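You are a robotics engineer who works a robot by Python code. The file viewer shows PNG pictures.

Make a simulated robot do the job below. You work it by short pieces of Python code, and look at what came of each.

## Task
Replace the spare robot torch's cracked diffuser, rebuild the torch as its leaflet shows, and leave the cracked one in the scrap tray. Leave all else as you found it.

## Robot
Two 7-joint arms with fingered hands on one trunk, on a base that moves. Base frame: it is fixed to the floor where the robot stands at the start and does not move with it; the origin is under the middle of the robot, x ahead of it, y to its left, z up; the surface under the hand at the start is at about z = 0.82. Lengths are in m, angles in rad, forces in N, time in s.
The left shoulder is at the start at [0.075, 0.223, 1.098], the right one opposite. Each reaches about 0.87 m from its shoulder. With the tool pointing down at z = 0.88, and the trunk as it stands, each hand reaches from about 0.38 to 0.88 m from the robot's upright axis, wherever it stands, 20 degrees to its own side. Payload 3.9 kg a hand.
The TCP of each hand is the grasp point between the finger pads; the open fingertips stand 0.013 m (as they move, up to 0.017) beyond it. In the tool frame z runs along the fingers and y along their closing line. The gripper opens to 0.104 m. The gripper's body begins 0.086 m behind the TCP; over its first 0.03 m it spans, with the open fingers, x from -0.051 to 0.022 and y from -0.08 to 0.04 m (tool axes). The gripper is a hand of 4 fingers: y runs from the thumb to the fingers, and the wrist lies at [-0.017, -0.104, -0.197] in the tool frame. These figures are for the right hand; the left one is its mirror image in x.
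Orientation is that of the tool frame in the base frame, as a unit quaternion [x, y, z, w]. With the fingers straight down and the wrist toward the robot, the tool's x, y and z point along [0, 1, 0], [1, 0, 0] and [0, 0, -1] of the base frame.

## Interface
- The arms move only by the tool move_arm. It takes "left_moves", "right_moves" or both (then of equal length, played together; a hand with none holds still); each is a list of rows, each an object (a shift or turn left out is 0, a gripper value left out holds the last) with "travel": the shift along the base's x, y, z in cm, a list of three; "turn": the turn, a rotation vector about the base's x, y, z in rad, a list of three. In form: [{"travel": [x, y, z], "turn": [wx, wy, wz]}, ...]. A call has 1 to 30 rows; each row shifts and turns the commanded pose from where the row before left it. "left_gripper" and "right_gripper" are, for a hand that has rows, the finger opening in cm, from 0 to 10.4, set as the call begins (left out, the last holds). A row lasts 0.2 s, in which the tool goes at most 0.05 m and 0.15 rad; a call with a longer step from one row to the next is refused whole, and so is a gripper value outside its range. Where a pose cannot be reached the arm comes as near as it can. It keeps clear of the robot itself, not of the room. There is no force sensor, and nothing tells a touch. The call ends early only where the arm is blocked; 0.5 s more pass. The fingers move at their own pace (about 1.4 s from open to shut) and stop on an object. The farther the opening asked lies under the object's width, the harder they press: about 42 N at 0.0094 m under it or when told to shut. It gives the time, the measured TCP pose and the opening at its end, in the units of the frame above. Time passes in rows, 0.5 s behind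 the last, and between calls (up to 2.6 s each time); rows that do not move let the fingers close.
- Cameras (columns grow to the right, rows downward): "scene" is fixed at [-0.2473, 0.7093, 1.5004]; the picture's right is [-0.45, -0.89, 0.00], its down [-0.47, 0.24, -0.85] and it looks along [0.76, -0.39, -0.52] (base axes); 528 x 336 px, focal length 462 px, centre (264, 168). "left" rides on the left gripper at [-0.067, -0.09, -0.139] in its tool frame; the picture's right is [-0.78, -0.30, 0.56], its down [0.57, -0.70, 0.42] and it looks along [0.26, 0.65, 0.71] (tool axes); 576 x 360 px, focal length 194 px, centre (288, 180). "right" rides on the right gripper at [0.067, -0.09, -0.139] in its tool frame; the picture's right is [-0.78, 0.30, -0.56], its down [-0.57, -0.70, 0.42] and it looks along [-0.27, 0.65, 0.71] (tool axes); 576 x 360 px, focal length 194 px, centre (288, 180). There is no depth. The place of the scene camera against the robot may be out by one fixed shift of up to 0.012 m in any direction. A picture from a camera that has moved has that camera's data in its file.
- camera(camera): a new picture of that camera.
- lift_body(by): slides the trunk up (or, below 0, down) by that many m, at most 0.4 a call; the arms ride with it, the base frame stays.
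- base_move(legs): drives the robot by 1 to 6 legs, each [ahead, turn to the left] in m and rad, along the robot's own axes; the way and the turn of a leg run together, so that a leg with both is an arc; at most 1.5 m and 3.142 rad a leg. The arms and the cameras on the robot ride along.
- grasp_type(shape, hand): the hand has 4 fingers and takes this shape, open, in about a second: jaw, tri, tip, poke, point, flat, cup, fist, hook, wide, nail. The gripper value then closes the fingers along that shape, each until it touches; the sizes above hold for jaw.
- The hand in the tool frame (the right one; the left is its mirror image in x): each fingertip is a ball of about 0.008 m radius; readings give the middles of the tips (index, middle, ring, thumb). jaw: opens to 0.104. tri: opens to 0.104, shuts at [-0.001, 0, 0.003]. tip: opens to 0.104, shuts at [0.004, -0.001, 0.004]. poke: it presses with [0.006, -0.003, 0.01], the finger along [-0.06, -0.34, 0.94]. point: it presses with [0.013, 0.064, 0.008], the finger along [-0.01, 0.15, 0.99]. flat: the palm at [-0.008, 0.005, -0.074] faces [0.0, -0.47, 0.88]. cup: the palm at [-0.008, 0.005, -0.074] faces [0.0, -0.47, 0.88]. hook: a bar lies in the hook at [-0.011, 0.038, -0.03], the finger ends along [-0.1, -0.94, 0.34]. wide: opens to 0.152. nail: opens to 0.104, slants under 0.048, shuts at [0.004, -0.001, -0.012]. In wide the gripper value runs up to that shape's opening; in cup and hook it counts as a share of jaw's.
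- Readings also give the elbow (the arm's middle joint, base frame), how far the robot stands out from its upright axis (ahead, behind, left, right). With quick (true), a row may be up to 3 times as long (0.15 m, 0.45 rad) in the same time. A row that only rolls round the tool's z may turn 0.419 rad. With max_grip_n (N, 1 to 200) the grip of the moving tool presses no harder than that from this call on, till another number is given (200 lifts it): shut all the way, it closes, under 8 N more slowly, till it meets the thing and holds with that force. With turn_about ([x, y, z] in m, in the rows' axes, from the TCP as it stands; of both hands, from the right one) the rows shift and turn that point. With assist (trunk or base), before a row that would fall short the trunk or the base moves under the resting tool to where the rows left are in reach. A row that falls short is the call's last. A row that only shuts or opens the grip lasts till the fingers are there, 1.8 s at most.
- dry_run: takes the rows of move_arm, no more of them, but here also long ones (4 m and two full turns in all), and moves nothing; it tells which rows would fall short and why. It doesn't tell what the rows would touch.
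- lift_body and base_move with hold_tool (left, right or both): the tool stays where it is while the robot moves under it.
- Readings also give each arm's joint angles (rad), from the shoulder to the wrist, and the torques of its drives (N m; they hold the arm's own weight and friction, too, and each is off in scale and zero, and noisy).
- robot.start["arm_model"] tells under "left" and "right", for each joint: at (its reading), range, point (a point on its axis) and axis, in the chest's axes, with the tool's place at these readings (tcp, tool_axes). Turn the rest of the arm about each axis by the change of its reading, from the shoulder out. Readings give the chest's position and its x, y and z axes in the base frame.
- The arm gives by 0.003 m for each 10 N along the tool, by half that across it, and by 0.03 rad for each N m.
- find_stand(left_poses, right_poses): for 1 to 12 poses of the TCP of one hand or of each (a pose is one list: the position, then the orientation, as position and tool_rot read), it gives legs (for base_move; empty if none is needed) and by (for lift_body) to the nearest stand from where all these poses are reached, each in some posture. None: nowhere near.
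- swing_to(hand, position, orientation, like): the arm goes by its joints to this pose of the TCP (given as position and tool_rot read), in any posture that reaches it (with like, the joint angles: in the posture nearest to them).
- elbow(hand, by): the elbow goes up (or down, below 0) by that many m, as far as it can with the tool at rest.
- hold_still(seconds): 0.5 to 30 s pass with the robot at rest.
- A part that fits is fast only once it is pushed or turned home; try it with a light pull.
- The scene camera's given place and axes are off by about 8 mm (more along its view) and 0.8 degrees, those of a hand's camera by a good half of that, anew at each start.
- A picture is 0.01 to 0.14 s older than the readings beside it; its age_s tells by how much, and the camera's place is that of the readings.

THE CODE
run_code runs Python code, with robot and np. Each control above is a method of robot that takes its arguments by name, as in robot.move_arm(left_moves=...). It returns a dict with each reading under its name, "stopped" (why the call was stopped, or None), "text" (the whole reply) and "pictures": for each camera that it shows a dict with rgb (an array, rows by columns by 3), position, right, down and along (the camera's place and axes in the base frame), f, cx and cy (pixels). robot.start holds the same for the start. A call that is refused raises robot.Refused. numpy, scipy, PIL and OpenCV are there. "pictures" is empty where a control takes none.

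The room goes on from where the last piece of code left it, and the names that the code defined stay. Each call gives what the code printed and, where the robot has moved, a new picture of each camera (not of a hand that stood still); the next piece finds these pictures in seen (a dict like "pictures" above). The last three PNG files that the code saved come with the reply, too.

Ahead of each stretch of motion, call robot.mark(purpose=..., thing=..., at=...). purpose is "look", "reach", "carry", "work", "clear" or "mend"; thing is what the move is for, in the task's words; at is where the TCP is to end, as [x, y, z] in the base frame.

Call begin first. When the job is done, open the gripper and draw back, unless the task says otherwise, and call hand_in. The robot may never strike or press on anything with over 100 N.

Request:
begin()

```text
The code runs in /workdir/runs/start0.
t: 0.0
left_position: [0.4097, 0.4094, 1.1145]
left_tool_rot: [0.707, 0.707, 0.0, -0.001]
left_grip_width: 0.1039
left_shape: jaw
left_fingertips: [[-0.0119, 0.0595, 0.0027], [0.0117, 0.0605, 0.0038], [0.0344, 0.06, 0.0008], [-0.0003, -0.0599, 0.0012]]
left_joint angles: [0.232, 1.161, 0.705, 2.276, 1.395, -2.009, 0.494]
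left_joint torques: [6.55, 10.87, 5.54, -0.15, -0.67, 0.63, 0.05]
left_elbow: [0.1382, 0.4929, 1.0127]
right_position: [0.5048, 0.0077, 1.1392]
right_tool_rot: [0.707, 0.707, 0.0, 0.0]
right_grip_width: 0.1038
right_shape: jaw
right_fingertips: [[0.012, 0.0588, 0.0032], [-0.0104, 0.0593, 0.0036], [-0.0346, 0.0593, -0.0001], [-0.0003, -0.0597, 0.0008]]
right_joint angles: [1.77, 0.874, -0.953, 1.665, -1.801, 1.74, -2.019]
right_joint torques: [15.86, 4.28, 7.93, -2.04, -0.02, -0.4, 0.13]
right_elbow: [0.3398, -0.324, 1.2256]
trunk travel left (down, up): [-0.55, 0.39]
robot x, y, heading: [0.0004, 0.0031, -0.002]
stands out: [0.583, 0.235, 0.569, 0.398]
chest position: [0.0002, -0.0011, 1.0977]
chest axes: [[1.0, 0.0, -0.0002], [0.0, 1.0, -0.0001], [0.0002, 0.0001, 1.0]]
at 0 s; pictures: scene, right, left
```

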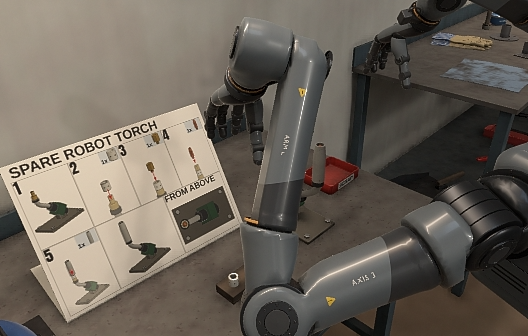

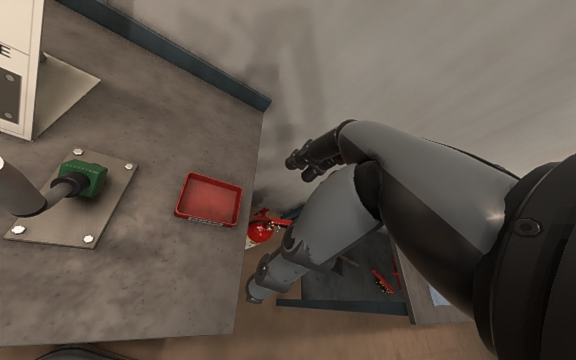

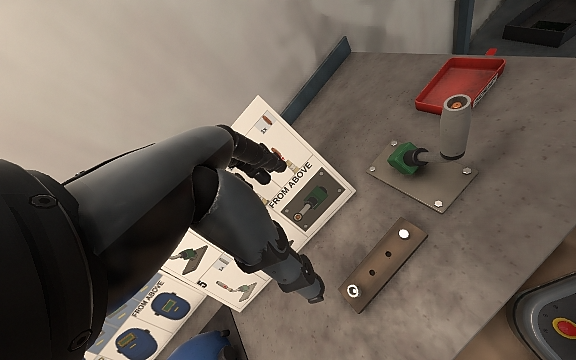

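```python
from PIL import Image
import numpy as np, os
print(os.getcwd())
S=robot.start
print(S.keys())
for k,p in S['pictures'].items():
    print(k,{a:(b if a!='rgb' else b.shape) for a,b in p.items()})
print(S['arm_model'])
def crop(p,box,s,name):
    im=Image.fromarray(p['rgb'] if isinstance(p,dict) else p).crop(box)
    im=im.resize((int(im.width*s),int(im.height*s)),Image.LANCZOS); im.save(name)
P=S['pictures']
crop(P['scene'],(0,95,250,325),5,'a.png')
crop(P['left'],(320,40,530,320),4,'b.png')
crop(P['right'],(0,120,270,270),5,'c.png')
```

```text
/workdir/runs/start0
dict_keys(['stopped', 'text', 't', 'left_position', 'left_tool_rot', 'left_grip_width', 'left_shape', 'left_fingertips', 'left_joint angles', 'left_joint torques', 'left_elbow', 'right_position', 'right_tool_rot', 'right_grip_width', 'right_shape', 'right_fingertips', 'right_joint angles', 'right_joint torques', 'right_elbow', 'trunk travel left (down, up)', 'robot x, y, heading', 'stands out', 'chest position', 'chest axes', 'pictures', 'arm_model'])
scene {'position': array([-0.2473,  0.7093,  1.5004]), 'right': array([-0.4547, -0.8906,  0.    ]), 'down': array([-0.4657,  0.2377, -0.8524]), 'along': array([ 0.7592, -0.3876, -0.5228]), 'f': 461.6, 'cx': 264.0, 'cy': 168.0, 'age_s': 0.049, 'rgb': (336, 528, 3)}
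right {'position': array([0.4158, 0.076 , 1.278 ]), 'right': array([ 0.2973, -0.7752,  0.5574]), 'down': array([-0.7012, -0.5736, -0.4236]), 'along': array([ 0.6481, -0.2648, -0.714 ]), 'f': 194.4, 'cx': 288.0, 'cy': 180.0, 'age_s': 0.023, 'rgb': (360, 576, 3)}
left {'position': array([0.3199, 0.3433, 1.2549]), 'right': array([-0.2962, -0.7757, -0.5573]), 'down': array([-0.7019,  0.5726, -0.4238]), 'along': array([ 0.6477,  0.2656, -0.714 ]), 'f': 194.4, 'cx': 288.0, 'cy': 180.0, 'age_s': 0.027, 'rgb': (360, 576, 3)}
{'left': {'at': [0.23213, 1.16029, 0.70511, 2.27539, 1.39469, -2.00887, 0.49463], 'range': [[-1.15192, 2.96706], [-0.40143, 2.56563], [-2.56563, 2.56563], [0.03491, 2.51327], [-2.86234, 2.86234], [-2.00713, 2.00713], [-3.00197, 3.00197]], 'point': [[0.0698, 0.1534, 0.0001], [0.0746, 0.2227, 0.0006], [0.0876, 0.3018, -0.0325], [0.1367, 0.4927, -0.0876], [0.1938, 0.4705, 0.0075], [0.3055, 0.425, 0.2147], [0.3386, 0.425, 0.1708]], 'axis': [[0.0, -0.9553, -0.2956], [0.9731, -0.068, 0.22], [-0.1502, -0.9118, 0.3822], [0.7636, -0.3525, -0.5409], [-0.3812, 0.4301, -0.8184], [-0.3792, -0.88, -0.2859], [-0.6019, 0.0, 0.7986]], 'slides': [False, False, False, False, False, False, False], 'tcp': [0.4099, 0.4083, 0.0182], 'tool_axes': [[0.0001, 1.0, 0.0001], [1.0, -0.0001, 0.0001], [0.0001, 0.0001, -1.0]]}, 'right': {'at': [1.76994, 0.87441, -0.95295, 1.66504, -1.80153, 1.73992, -2.02022], 'range': [[-1.15192, 2.96706], [-0.40143, 2.56563], [-2.56563, 2.56563], [0.03491, 2.51327], [-2.86234, 2.86234], [-2.00713, 2.00713], [-3.00197, 3.00197]], 'point': [[0.0698, -0.1537, 0.0001], [0.09, -0.2159, 0.0236], [0.1613, -0.2567, 0.0513], [0.3374, -0.3266, 0.1285], [0.389, -0.2413, 0.182], [0.4004, -0.0088, 0.2395], [0.4335, -0.0088, 0.1955]], 'axis': [[0.0, -0.9554, 0.2954], [0.198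, -0.2896, -0.9365], [0.8229, -0.47, 0.3193], [-0.4699, -0.247, 0.8475], [0.2405, 0.8879, 0.3921], [-0.7193, 0.4343, -0.5422], [0.602, 0.0001, -0.7985]], 'slides': [False, False, False, False, False, False, False], 'tcp': [0.5049, 0.008, 0.0429], 'tool_axes': [[-0.0001, 1.0, 0.0], [1.0, 0.0001, 0.0002], [0.0002, 0.0, -1.0]]}}
at 0 s; pictures: a.png, b.png, c.png
```

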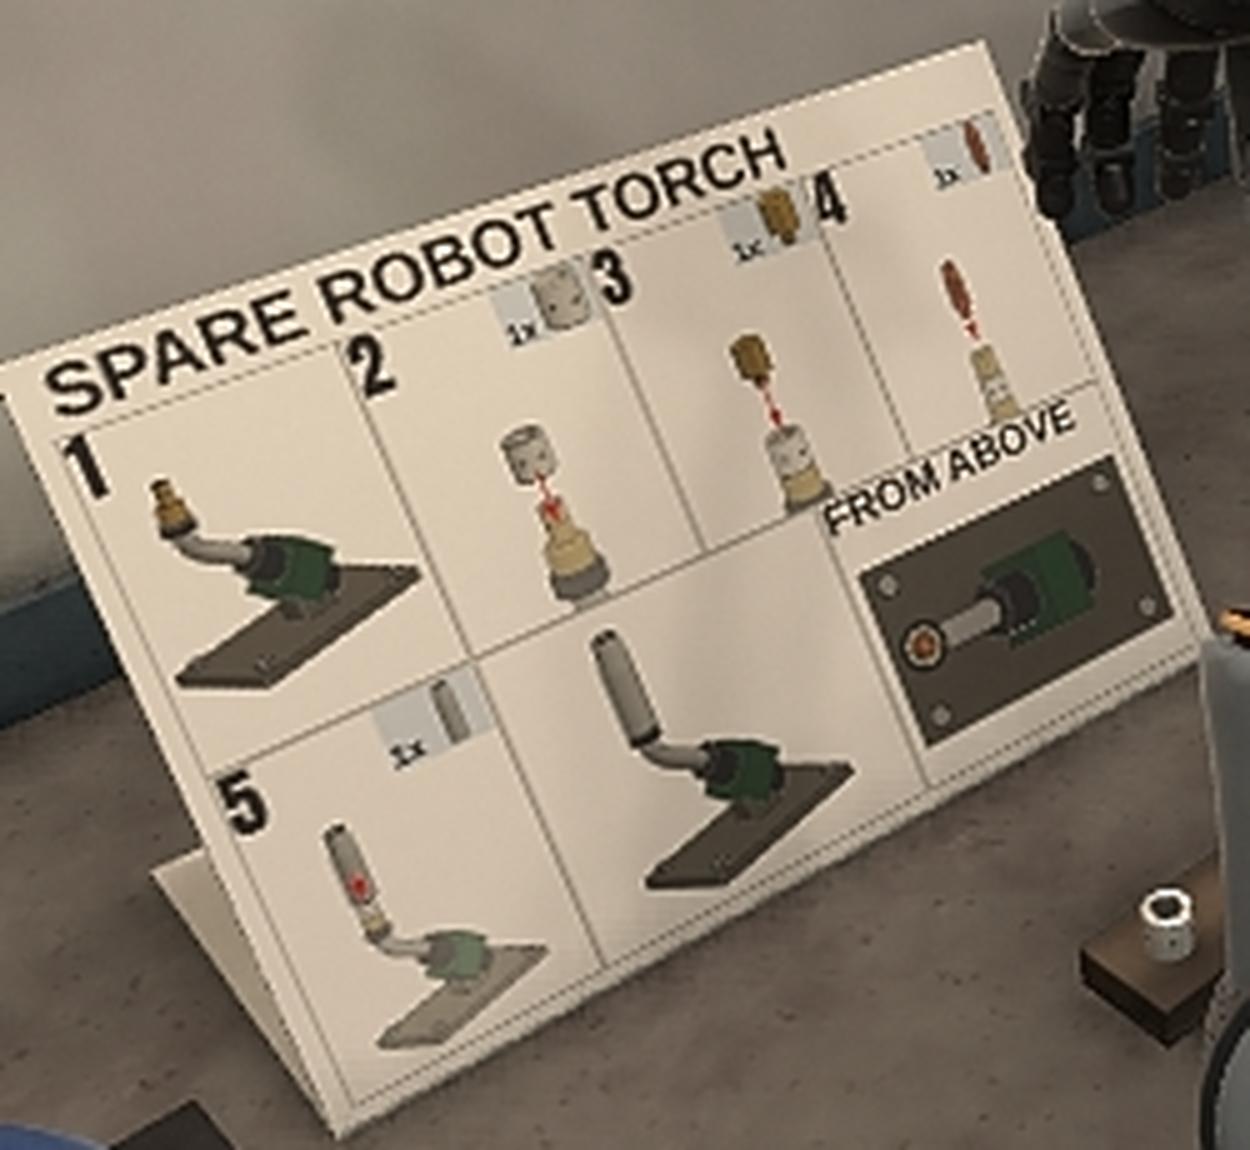

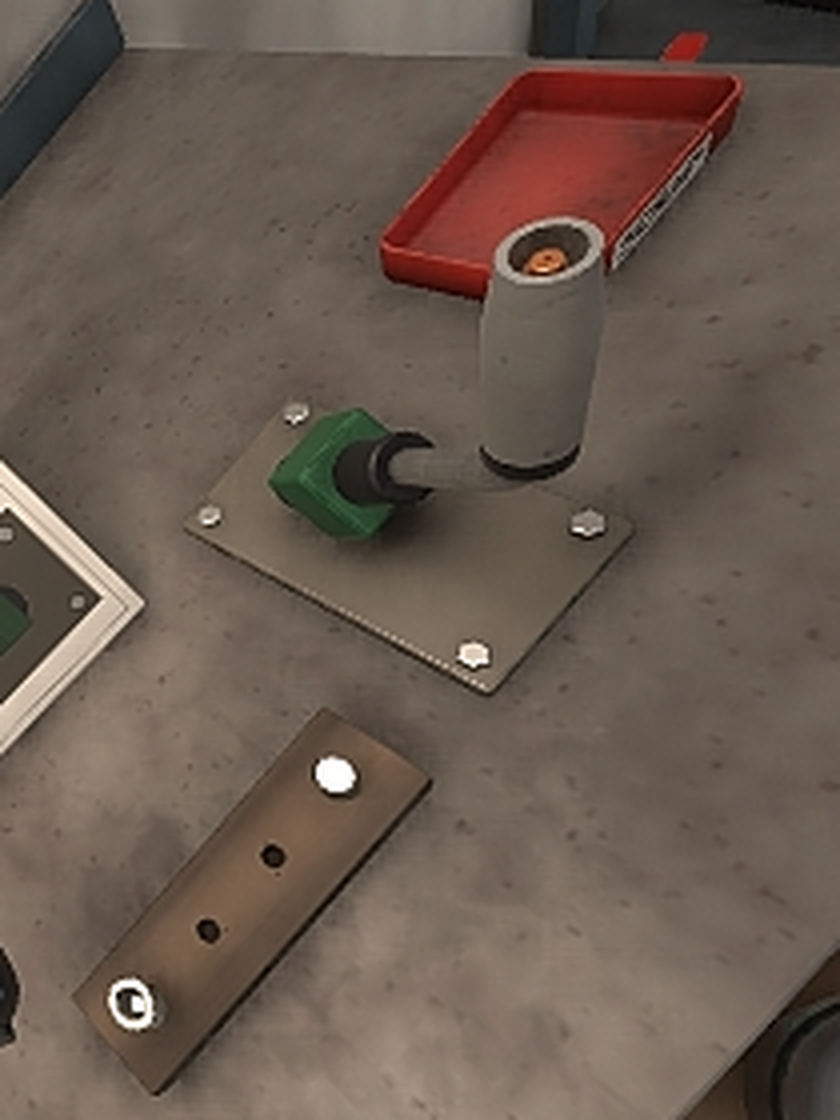

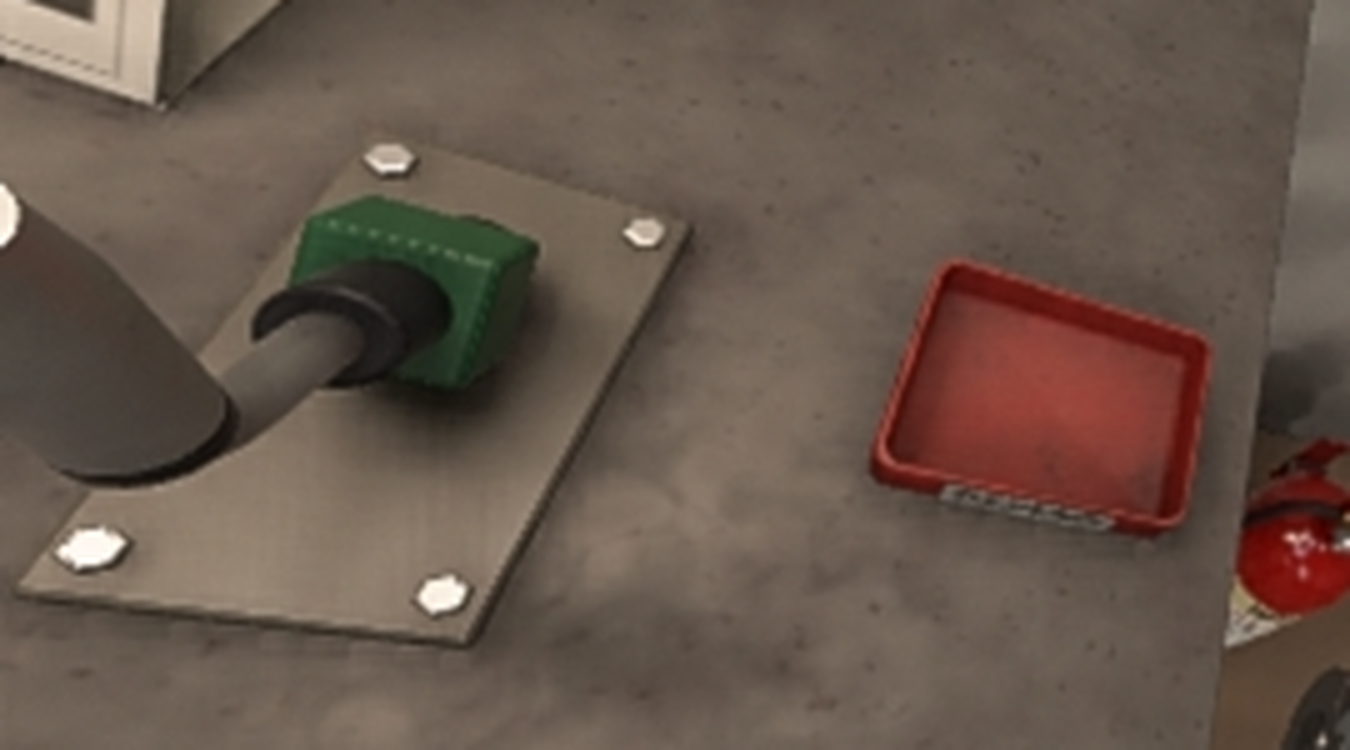

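```python
crop(P['scene'],(200,120,380,320),6,'a.png')
crop(P['scene'],(95,115,225,225),10,'b.png')
crop(P['left'],(335,205,440,320),10,'c.png')
def ray(p,u,v):
    d=np.array(p['along'])+np.array(p['right'])*(u-p['cx'])/p['f']+np.array(p['down'])*(v-p['cy'])/p['f']
    return np.array(p['position'],float),d/np.linalg.norm(d)
def tri(obs):
    A=np.zeros((3,3));b=np.zeros(3);R=[]
    for p,u,v in obs:
        o,d=ray(p,u,v);M=np.eye(3)-np.outer(d,d);A+=M;b+=M@o;R.append((o,M))
    x=np.linalg.solve(A,b)
    return x,[round(float(np.linalg.norm(M@(x-o))),4) for o,M in R]
def onz(p,u,v,z):
    o,d=ray(p,u,v);return o+d*(z-o[2])/d[2]
def proj(p,X):
    d=np.array(X)-np.array(p['position']);z=d@p['along']
    return np.array([p['cx']+p['f']*(d@p['right'])/z,p['cy']+p['f']*(d@p['down'])/z])
np.set_printoptions(precision=4,suppress=True)
L=P['left'];R=P['right'];C=P['scene']
def l(x,y):return (L,320+x/4,40+y/4)
def r(x,y):return (R,x/5,120+y/5)
for n,a,b in [('boltFL',l(209,515),r(390,158)),('boltFR',l(295,411),r(644,231)),('boltNL',l(473,654),r(90,548)),('boltNR',l(587,522),r(442,593))]:
    print(n,tri([a,b]))
print('nozzle bottom', tri([l(530,455),r(145,430)]))
```

```text
boltFL (array([0.5614, 0.2985, 0.853 ]), [0.0002, 0.0002])
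boltFR (array([0.5855, 0.2291, 0.8537]), [0.0006, 0.0006])
boltNL (array([0.4316, 0.2539, 0.8521]), [0.0008, 0.0008])
boltNR (array([0.4561, 0.1842, 0.8521]), [0.0007, 0.0007])
nozzle bottom (array([0.4487, 0.2211, 0.9601]), [0.0003, 0.0003])
at 0 s; pictures: a.png, b.png, c.png
```

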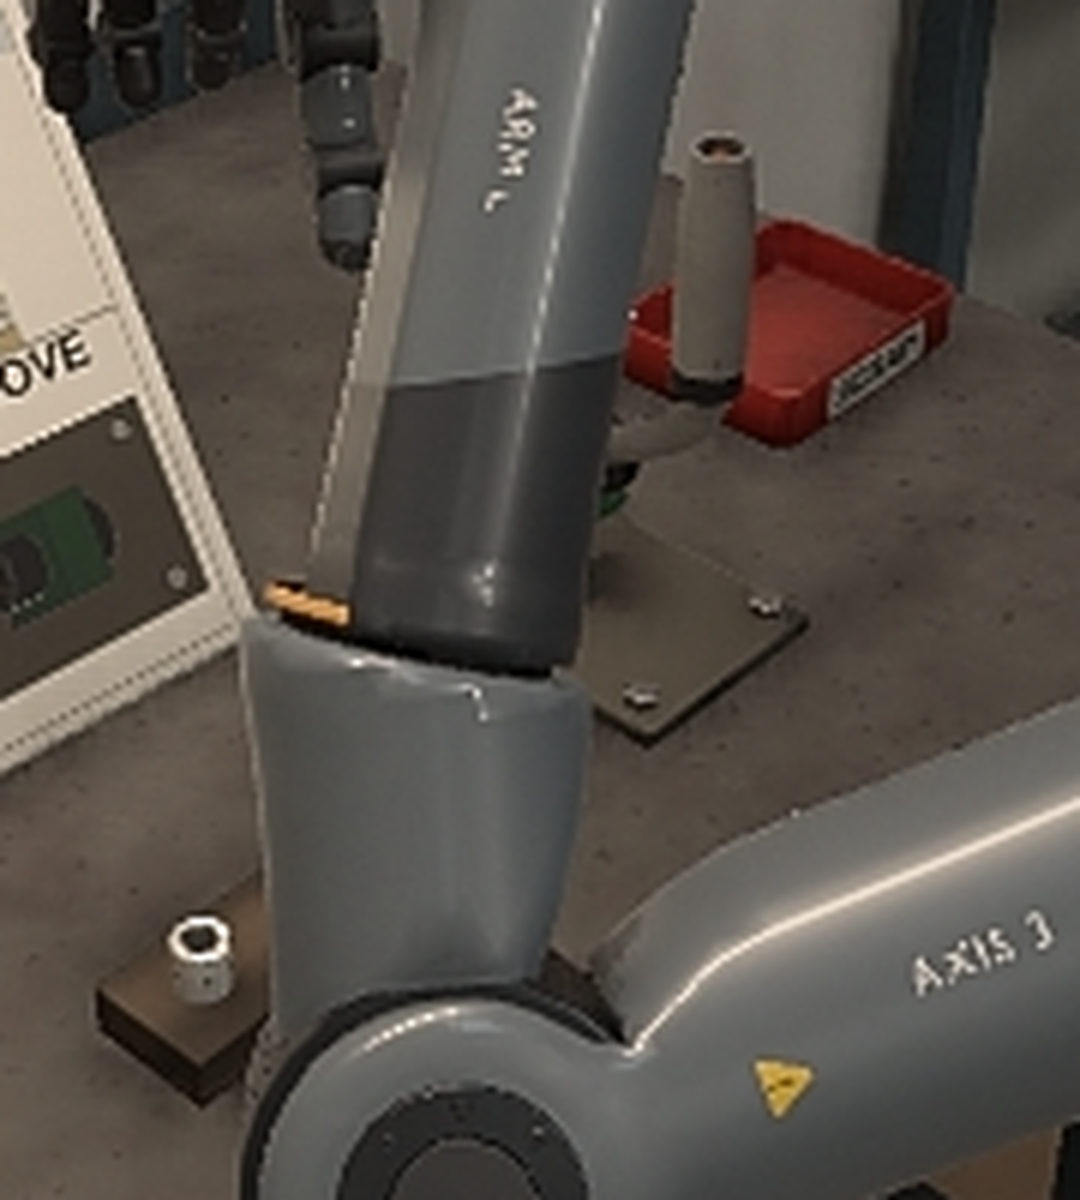

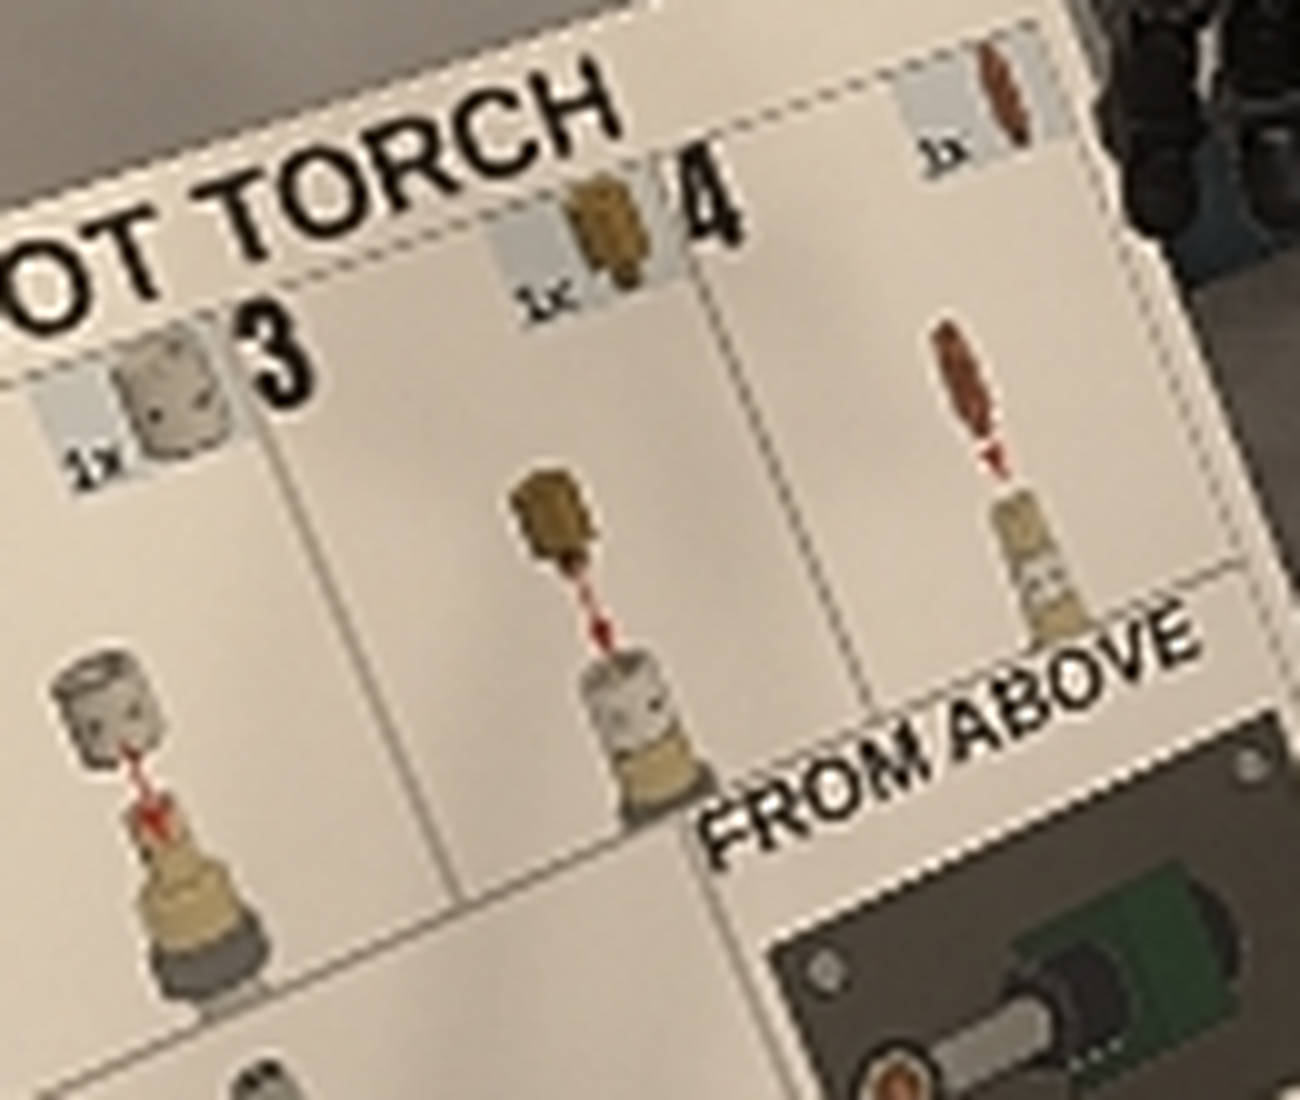

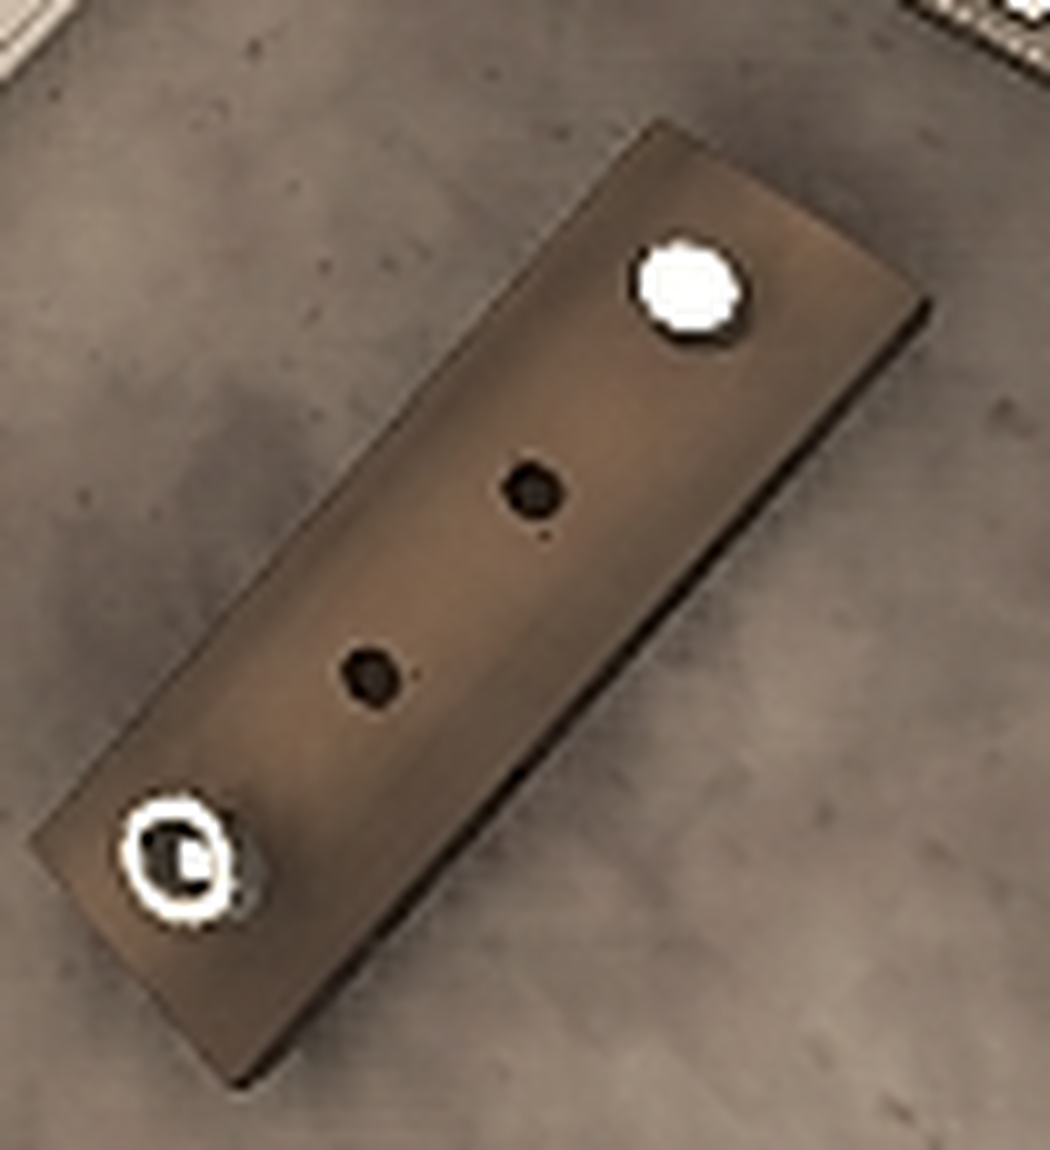

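```python
def c(x,y):return (C,200+x/6,120+y/6)
def l2(x,y):return (L,335+x/10,205+y/10)
print('leaflet corner',tri([l(145,602),r(160,106)]))
print('tray rim NL',tri([l(382,245),r(945,262)]))
print('tray rim NL',tri([l(520,72),r(1212,342)]))
print('tray rim NR',tri([l(743,76),r(1180,525)]))
print('plate corner top',tri([l(490,692),r(18,590)]))
print('plate corner top',tri([l(634,527),r(470,638)]))
for n,X,uv in [('NL',[0.4316, 0.2539, 0.8521],c(641,694)),('NR',[0.4561, 0.1842, 0.8521],c(766,603))]:
    print(n,proj(C,X),uv[1:])
print('nozzle top',tri([l(549,250),c(722,148)]))
print('nozzle bottom',tri([l(530,445),c(707,368)]))
print('diffuser top',tri([l2(176,858),c(201,937)]))
print('block corner',tri([l2(30,840),c(97,990)]))
print('block corner',tri([l2(236,1078),c(200,1068)]))
for z in (0.85,0.86,0.87):
    print(z,[onz(*l2(*q),z) for q in [(688,290),(533,490),(372,678),(200,870)]])
crop(L,(425,80,490,175),12,'a.png')
crop(C,(300,135,340,200),16,'b.png')
crop(C,(210,262,255,310),20,'c.png')
```

```text
leaflet corner (array([0.5427, 0.3538, 0.8433]), [0.0005, 0.0005])
tray rim NL (array([0.6357, 0.1399, 0.8663]), [0.0, 0.0])
tray rim NL (array([0.6813, 0.0243, 0.8616]), [0.001, 0.001])
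tray rim NR (array([ 0.5919, -0.0054,  0.8646]), [0.0013, 0.0013])
plate corner top (array([0.4172, 0.2586, 0.8453]), [0.0004, 0.0004])
plate corner top (array([0.4487, 0.171 , 0.8423]), [0.0002, 0.0002])
NL [307.3824 225.4047] (306.8333333333333, 235.66666666666669)
NR [327.3851 210.9753] (327.6666666666667, 220.5)
nozzle top (array([0.4678, 0.2061, 1.0286]), [0.0029, 0.0029])
nozzle bottom (array([0.461 , 0.2117, 0.9403]), [0.0018, 0.0018])
diffuser top (array([0.3725, 0.4623, 0.8437]), [0.0018, 0.0018])
block corner (array([0.3887, 0.4946, 0.8205]), [0.0027, 0.0027])
block corner (array([0.3408, 0.4772, 0.8203]), [0.0015, 0.0015])
0.85 [array([0.416 , 0.3303, 0.85  ]), array([0.3992, 0.3723, 0.85  ]), array([0.3844, 0.4143, 0.85  ]), array([0.3696, 0.4588, 0.85  ])]
0.86 [array([0.4137, 0.3306, 0.86  ]), array([0.3972, 0.3716, 0.86  ]), array([0.3828, 0.4125, 0.86  ]), array([0.3684, 0.456 , 0.86  ])]
0.87 [array([0.4113, 0.3309, 0.87  ]), array([0.3953, 0.3709, 0.87  ]), array([0.3812, 0.4108, 0.87  ]), array([0.3672, 0.4531, 0.87  ])]
at 0 s; pictures: a.png, b.png, c.png
```

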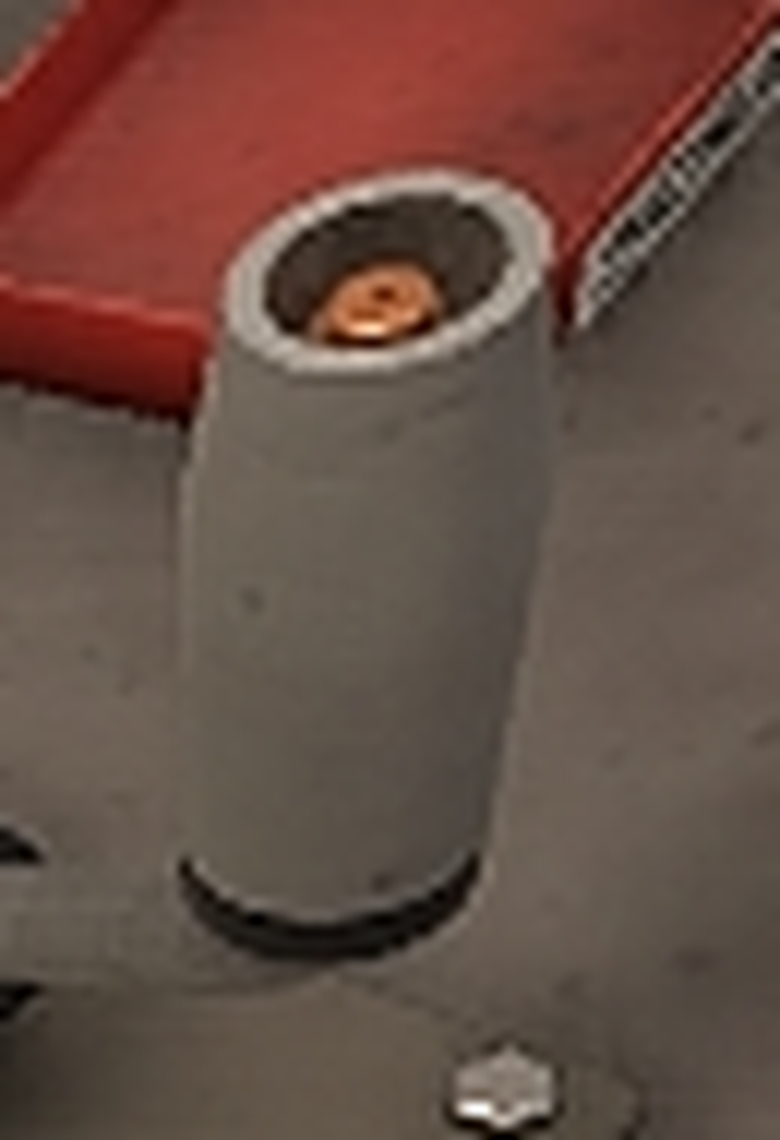

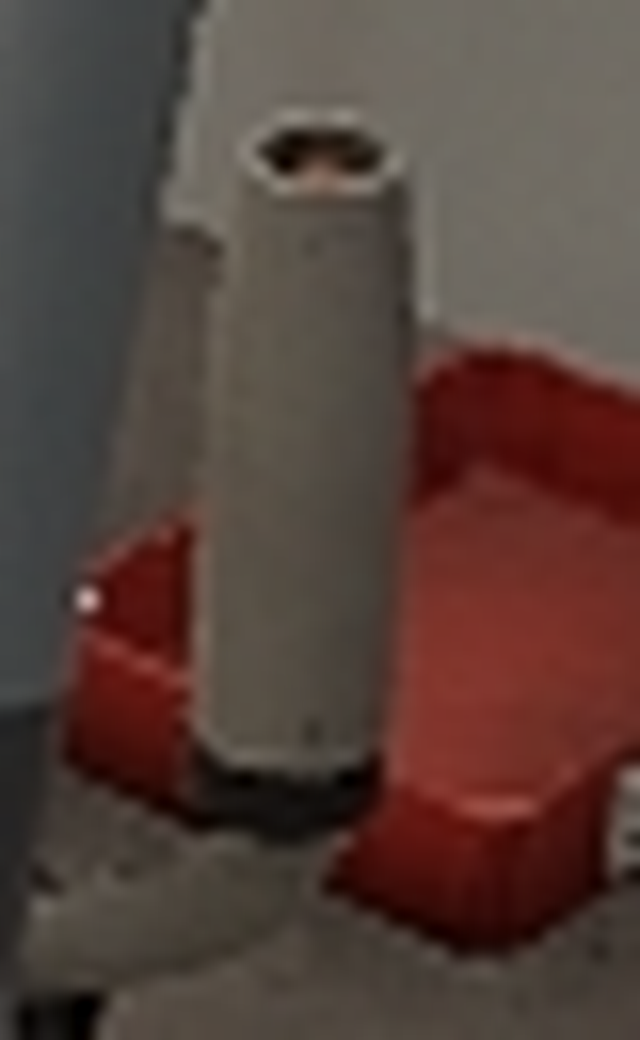

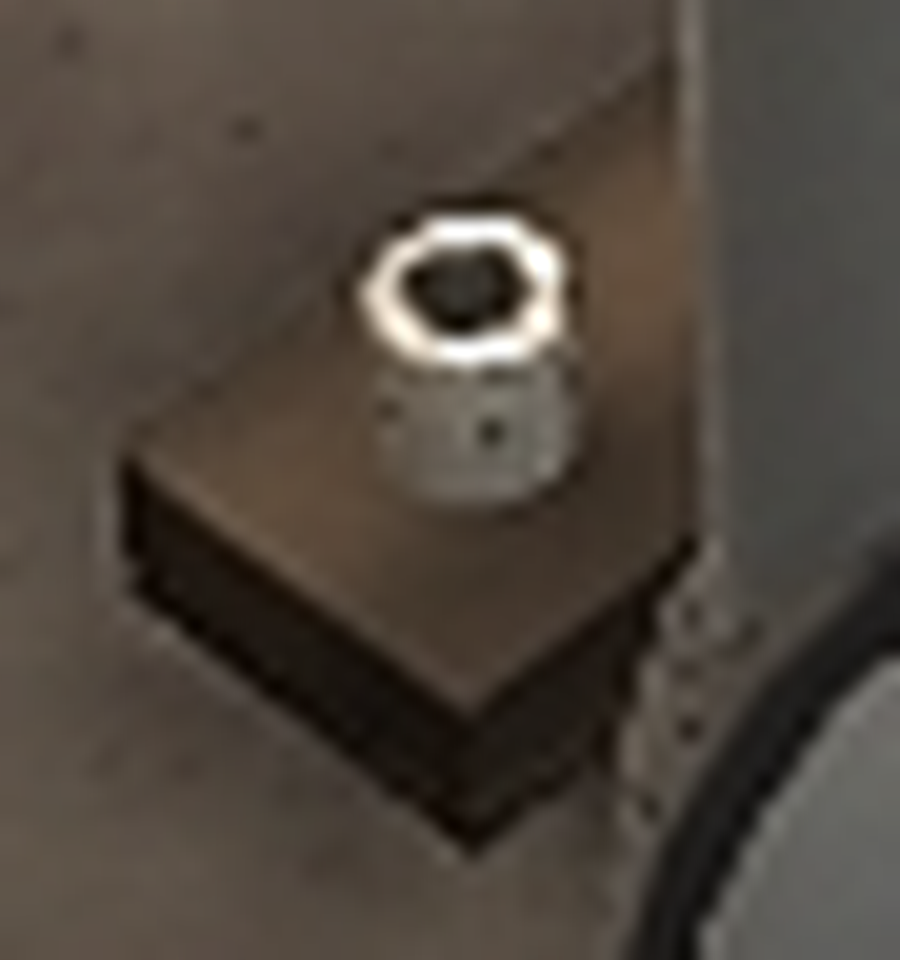

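```python
from scipy.spatial.transform import Rotation as Rot
from PIL import ImageDraw
def tips(S,h):
    Rm=Rot.from_quat(S[h+'_tool_rot']).as_matrix()
    return np.array(S[h+'_position'])+np.array(S[h+'_fingertips'])@Rm.T
def view(p,box,s,name,pts=(),lines=(),grid=False,gain=1.0,gamma=1.0):
    a=p['rgb'].astype(float)/255
    a=(np.clip(a*gain,0,1)**gamma*255).astype(np.uint8)
    im=Image.fromarray(a).crop(box)
    im=im.resize((int(im.width*s),int(im.height*s)),Image.BICUBIC)
    d=ImageDraw.Draw(im)
    for q in pts:
        uv=proj(p,q[:3]) if len(q)>=3 else np.array(q)
        x,y=(uv[0]-box[0])*s,(uv[1]-box[1])*s
        d.line([x-5,y,x+5,y],fill=(0,255,0));d.line([x,y-5,x,y+5],fill=(0,255,0))
        if len(q)==4:
            rr=q[3]*p['f']/((np.array(q[:3])-p['position'])@p['along'])*s
            d.ellipse([x-rr,y-rr,x+rr,y+rr],outline=(0,255,255))
    for ln in lines:
        uv=[(proj(p,q)-np.array(box[:2]))*s for q in ln]
        d.line([tuple(q) for q in uv],fill=(0,255,0))
    if name: im.save(name)
    return im
T=[list(t)+[0.008] for h in('left','right') for t in tips(S,h)]
view(C,(195,20,430,175),6,'a.png',T,gamma=0.6)
view(L,(220,120,350,320),6,'b.png',T,gamma=0.6)
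view(R,(230,120,360,320),6,'c.png',T,gamma=0.6)
for h in('left','right'):
    Rm=Rot.from_quat(S[h+'_tool_rot']).as_matrix()
    print(S[h+'_position'],S[h+'_tool_rot'],Rm.T@(P[h]['position']-np.array(S[h+'_position'])))
print([onz(L,*q,0.83) for q in [(490,320),(576,240),(455,355)]])
print([onz(R,*q,0.83) for q in [(0,345),(233,333),(263,110)]])
print(dir(robot))
```

```text
Traceback (most recent call last):
  File "code4", line 28, in <module>
    view(R,(230,120,360,320),6,'c.png',T,gamma=0.6)
    ~~~~^^^^^^^^^^^^^^^^^^^^^^^^^^^^^^^^^^^^^^^^^^^
  File "code4", line 19, in view
    d.ellipse([x-rr,y-rr,x+rr,y+rr],outline=(0,255,255))
    ~~~~~~~~~^^^^^^^^^^^^^^^^^^^^^^^^^^^^^^^^^^^^^^^^^^^
ValueError: x1 must be greater than or equal to x0
at 0 s; pictures: a.png, b.png
```

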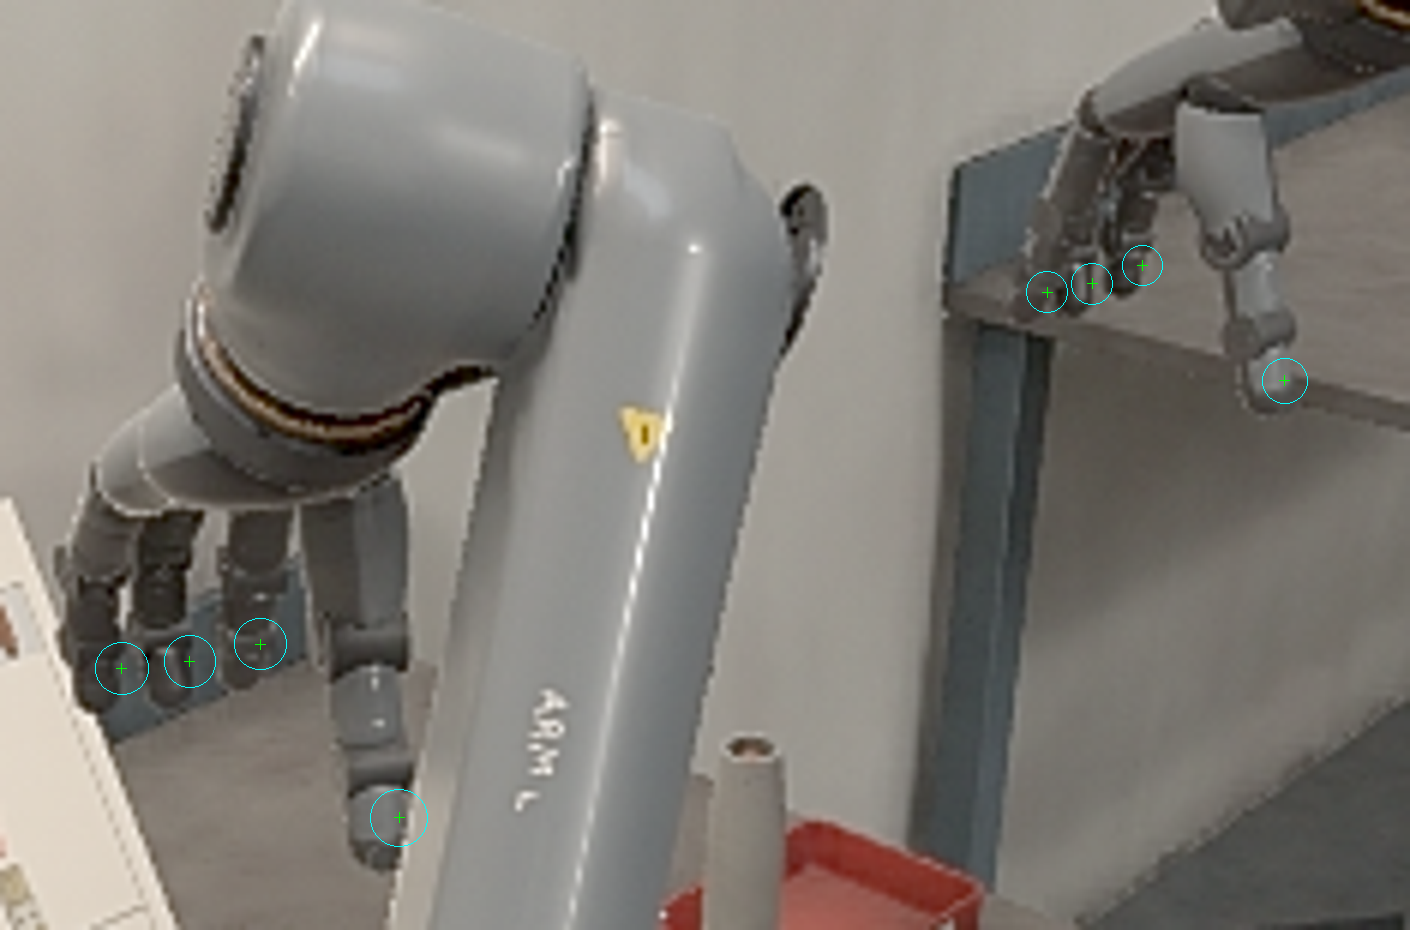

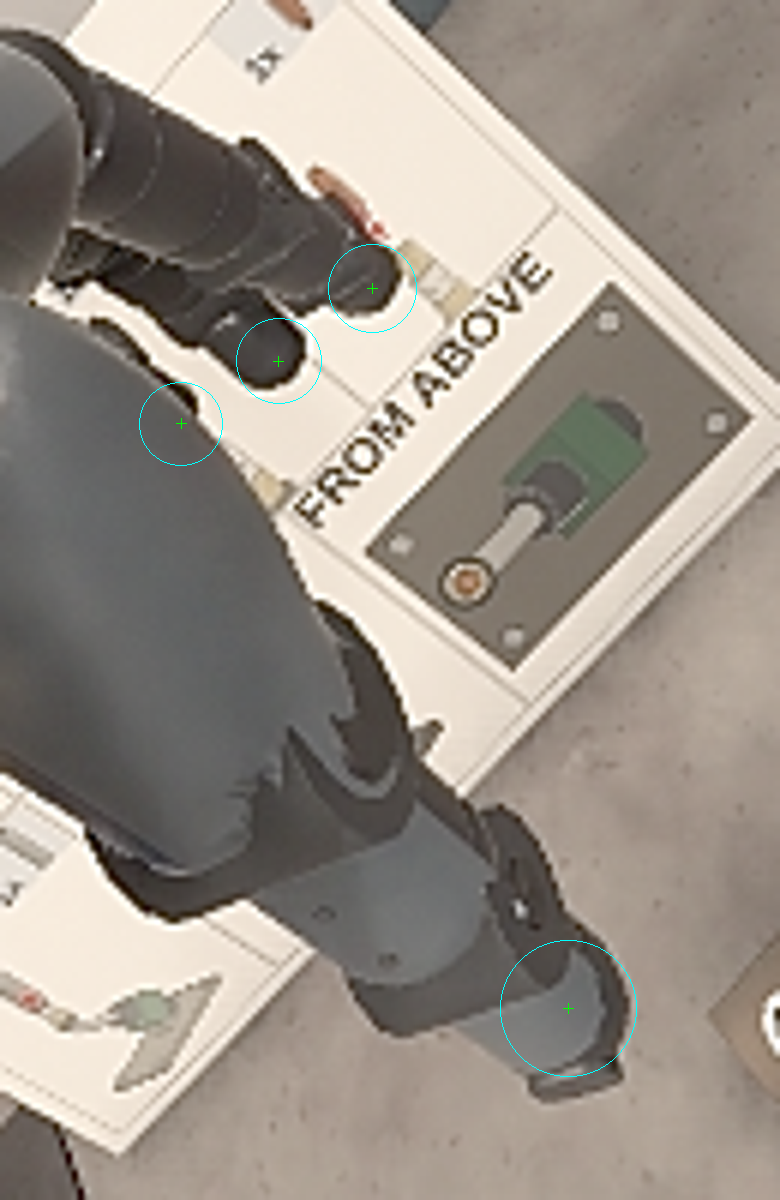

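```python
def view(p,box,s,name,pts=(),lines=(),gain=1.0,gamma=1.0):
    a=p['rgb'].astype(float)/255
    a=(np.clip(a*gain,0,1)**gamma*255).astype(np.uint8)
    box=tuple(int(b) for b in box)
    im=Image.fromarray(a).crop(box)
    im=im.resize((int(im.width*s),int(im.height*s)),Image.BICUBIC)
    d=ImageDraw.Draw(im)
    for q in pts:
        if len(q)>=3 and (np.array(q[:3])-p['position'])@p['along']<0.02: continue
        uv=proj(p,q[:3]) if len(q)>=3 else np.array(q)
        x,y=(uv[0]-box[0])*s,(uv[1]-box[1])*s
        d.line([x-5,y,x+5,y],fill=(0,255,0));d.line([x,y-5,x,y+5],fill=(0,255,0))
        if len(q)==4:
            rr=q[3]*p['f']/((np.array(q[:3])-p['position'])@p['along'])*s
            d.ellipse([x-rr,y-rr,x+rr,y+rr],outline=(0,255,255))
    for ln in lines:
        uv=[(proj(p,q)-np.array(box[:2]))*s for q in ln]
        d.line([tuple(q) for q in uv],fill=(0,255,0))
    if name: im.save(name)
    return im
view(R,(230,120,360,320),6,'c.png',T,gamma=0.6)
for h in('left','right'):
    Rm=Rot.from_quat(S[h+'_tool_rot']).as_matrix()
    print(S[h+'_position'],S[h+'_tool_rot'],Rm.T@(P[h]['position']-np.array(S[h+'_position'])))
print([onz(L,*q,0.825) for q in [(490,320),(576,240),(455,355)]])
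print([onz(R,*q,0.825) for q in [(0,345),(233,333),(263,110)]])
print([a for a in dir(robot) if a[0]!='_'])
d=robot.dry_run(right_moves=[{'travel':[-5,20.5,-2],'turn':[0,0,0.8]},{'travel':[0,0,-10]},{'travel':[0,0,10]}]);print(d)
d=robot.dry_run(left_moves=[{'travel':[4.5,-19.5,-2],'turn':[0,0,-0.3]},{'travel':[0,0,-12]},{'travel':[0,0,10]},{'travel':[-8.5,24.5,-22]}]);print(d)
```

```text
[0.4097, 0.4094, 1.1145] [0.707, 0.707, 0.0, -0.001] [-0.0659 -0.09   -0.1404]
[0.5048, 0.0077, 1.1392] [0.707, 0.707, 0.0, 0.0] [ 0.0683 -0.089  -0.1388]
[array([0.2754, 0.3089, 0.825 ]), array([0.3179, 0.1614, 0.825 ]), array([0.2547, 0.3746, 0.825 ])]
[array([0.3234, 0.1706, 0.825 ]), array([ 0.4204, -0.1108,  0.825 ]), array([1.0328, 0.1056, 0.825 ])]
['Refused', 'start']
{'stopped': None, 'text': 'every row is in reach\nright fingertips at the last pose, as now bent (base frame): [[0.488, 0.264, 1.117], [0.505, 0.249, 1.116], [0.521, 0.231, 1.12], [0.413, 0.17, 1.119]]', 'every row is in reach': '', 'right fingertips at the last pose, as now bent (base frame)': [[0.488, 0.264, 1.117], [0.505, 0.249, 1.116], [0.521, 0.231, 1.12], [0.413, 0.17, 1.119]], 'pictures': {}}
{'stopped': None, 'text': 'every row is in reach\nleft fingertips at the last pose, as now bent (base frame): [[0.423, 0.429, 0.852], [0.431, 0.451, 0.851], [0.438, 0.474, 0.855], [0.313, 0.476, 0.854]]', 'every row is in reach': '', 'left fingertips at the last pose, as now bent (base frame)': [[0.423, 0.429, 0.852], [0.431, 0.451, 0.851], [0.438, 0.474, 0.855], [0.313, 0.476, 0.854]], 'pictures': {}}
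at 0 s; pictures: scene, c.png
```

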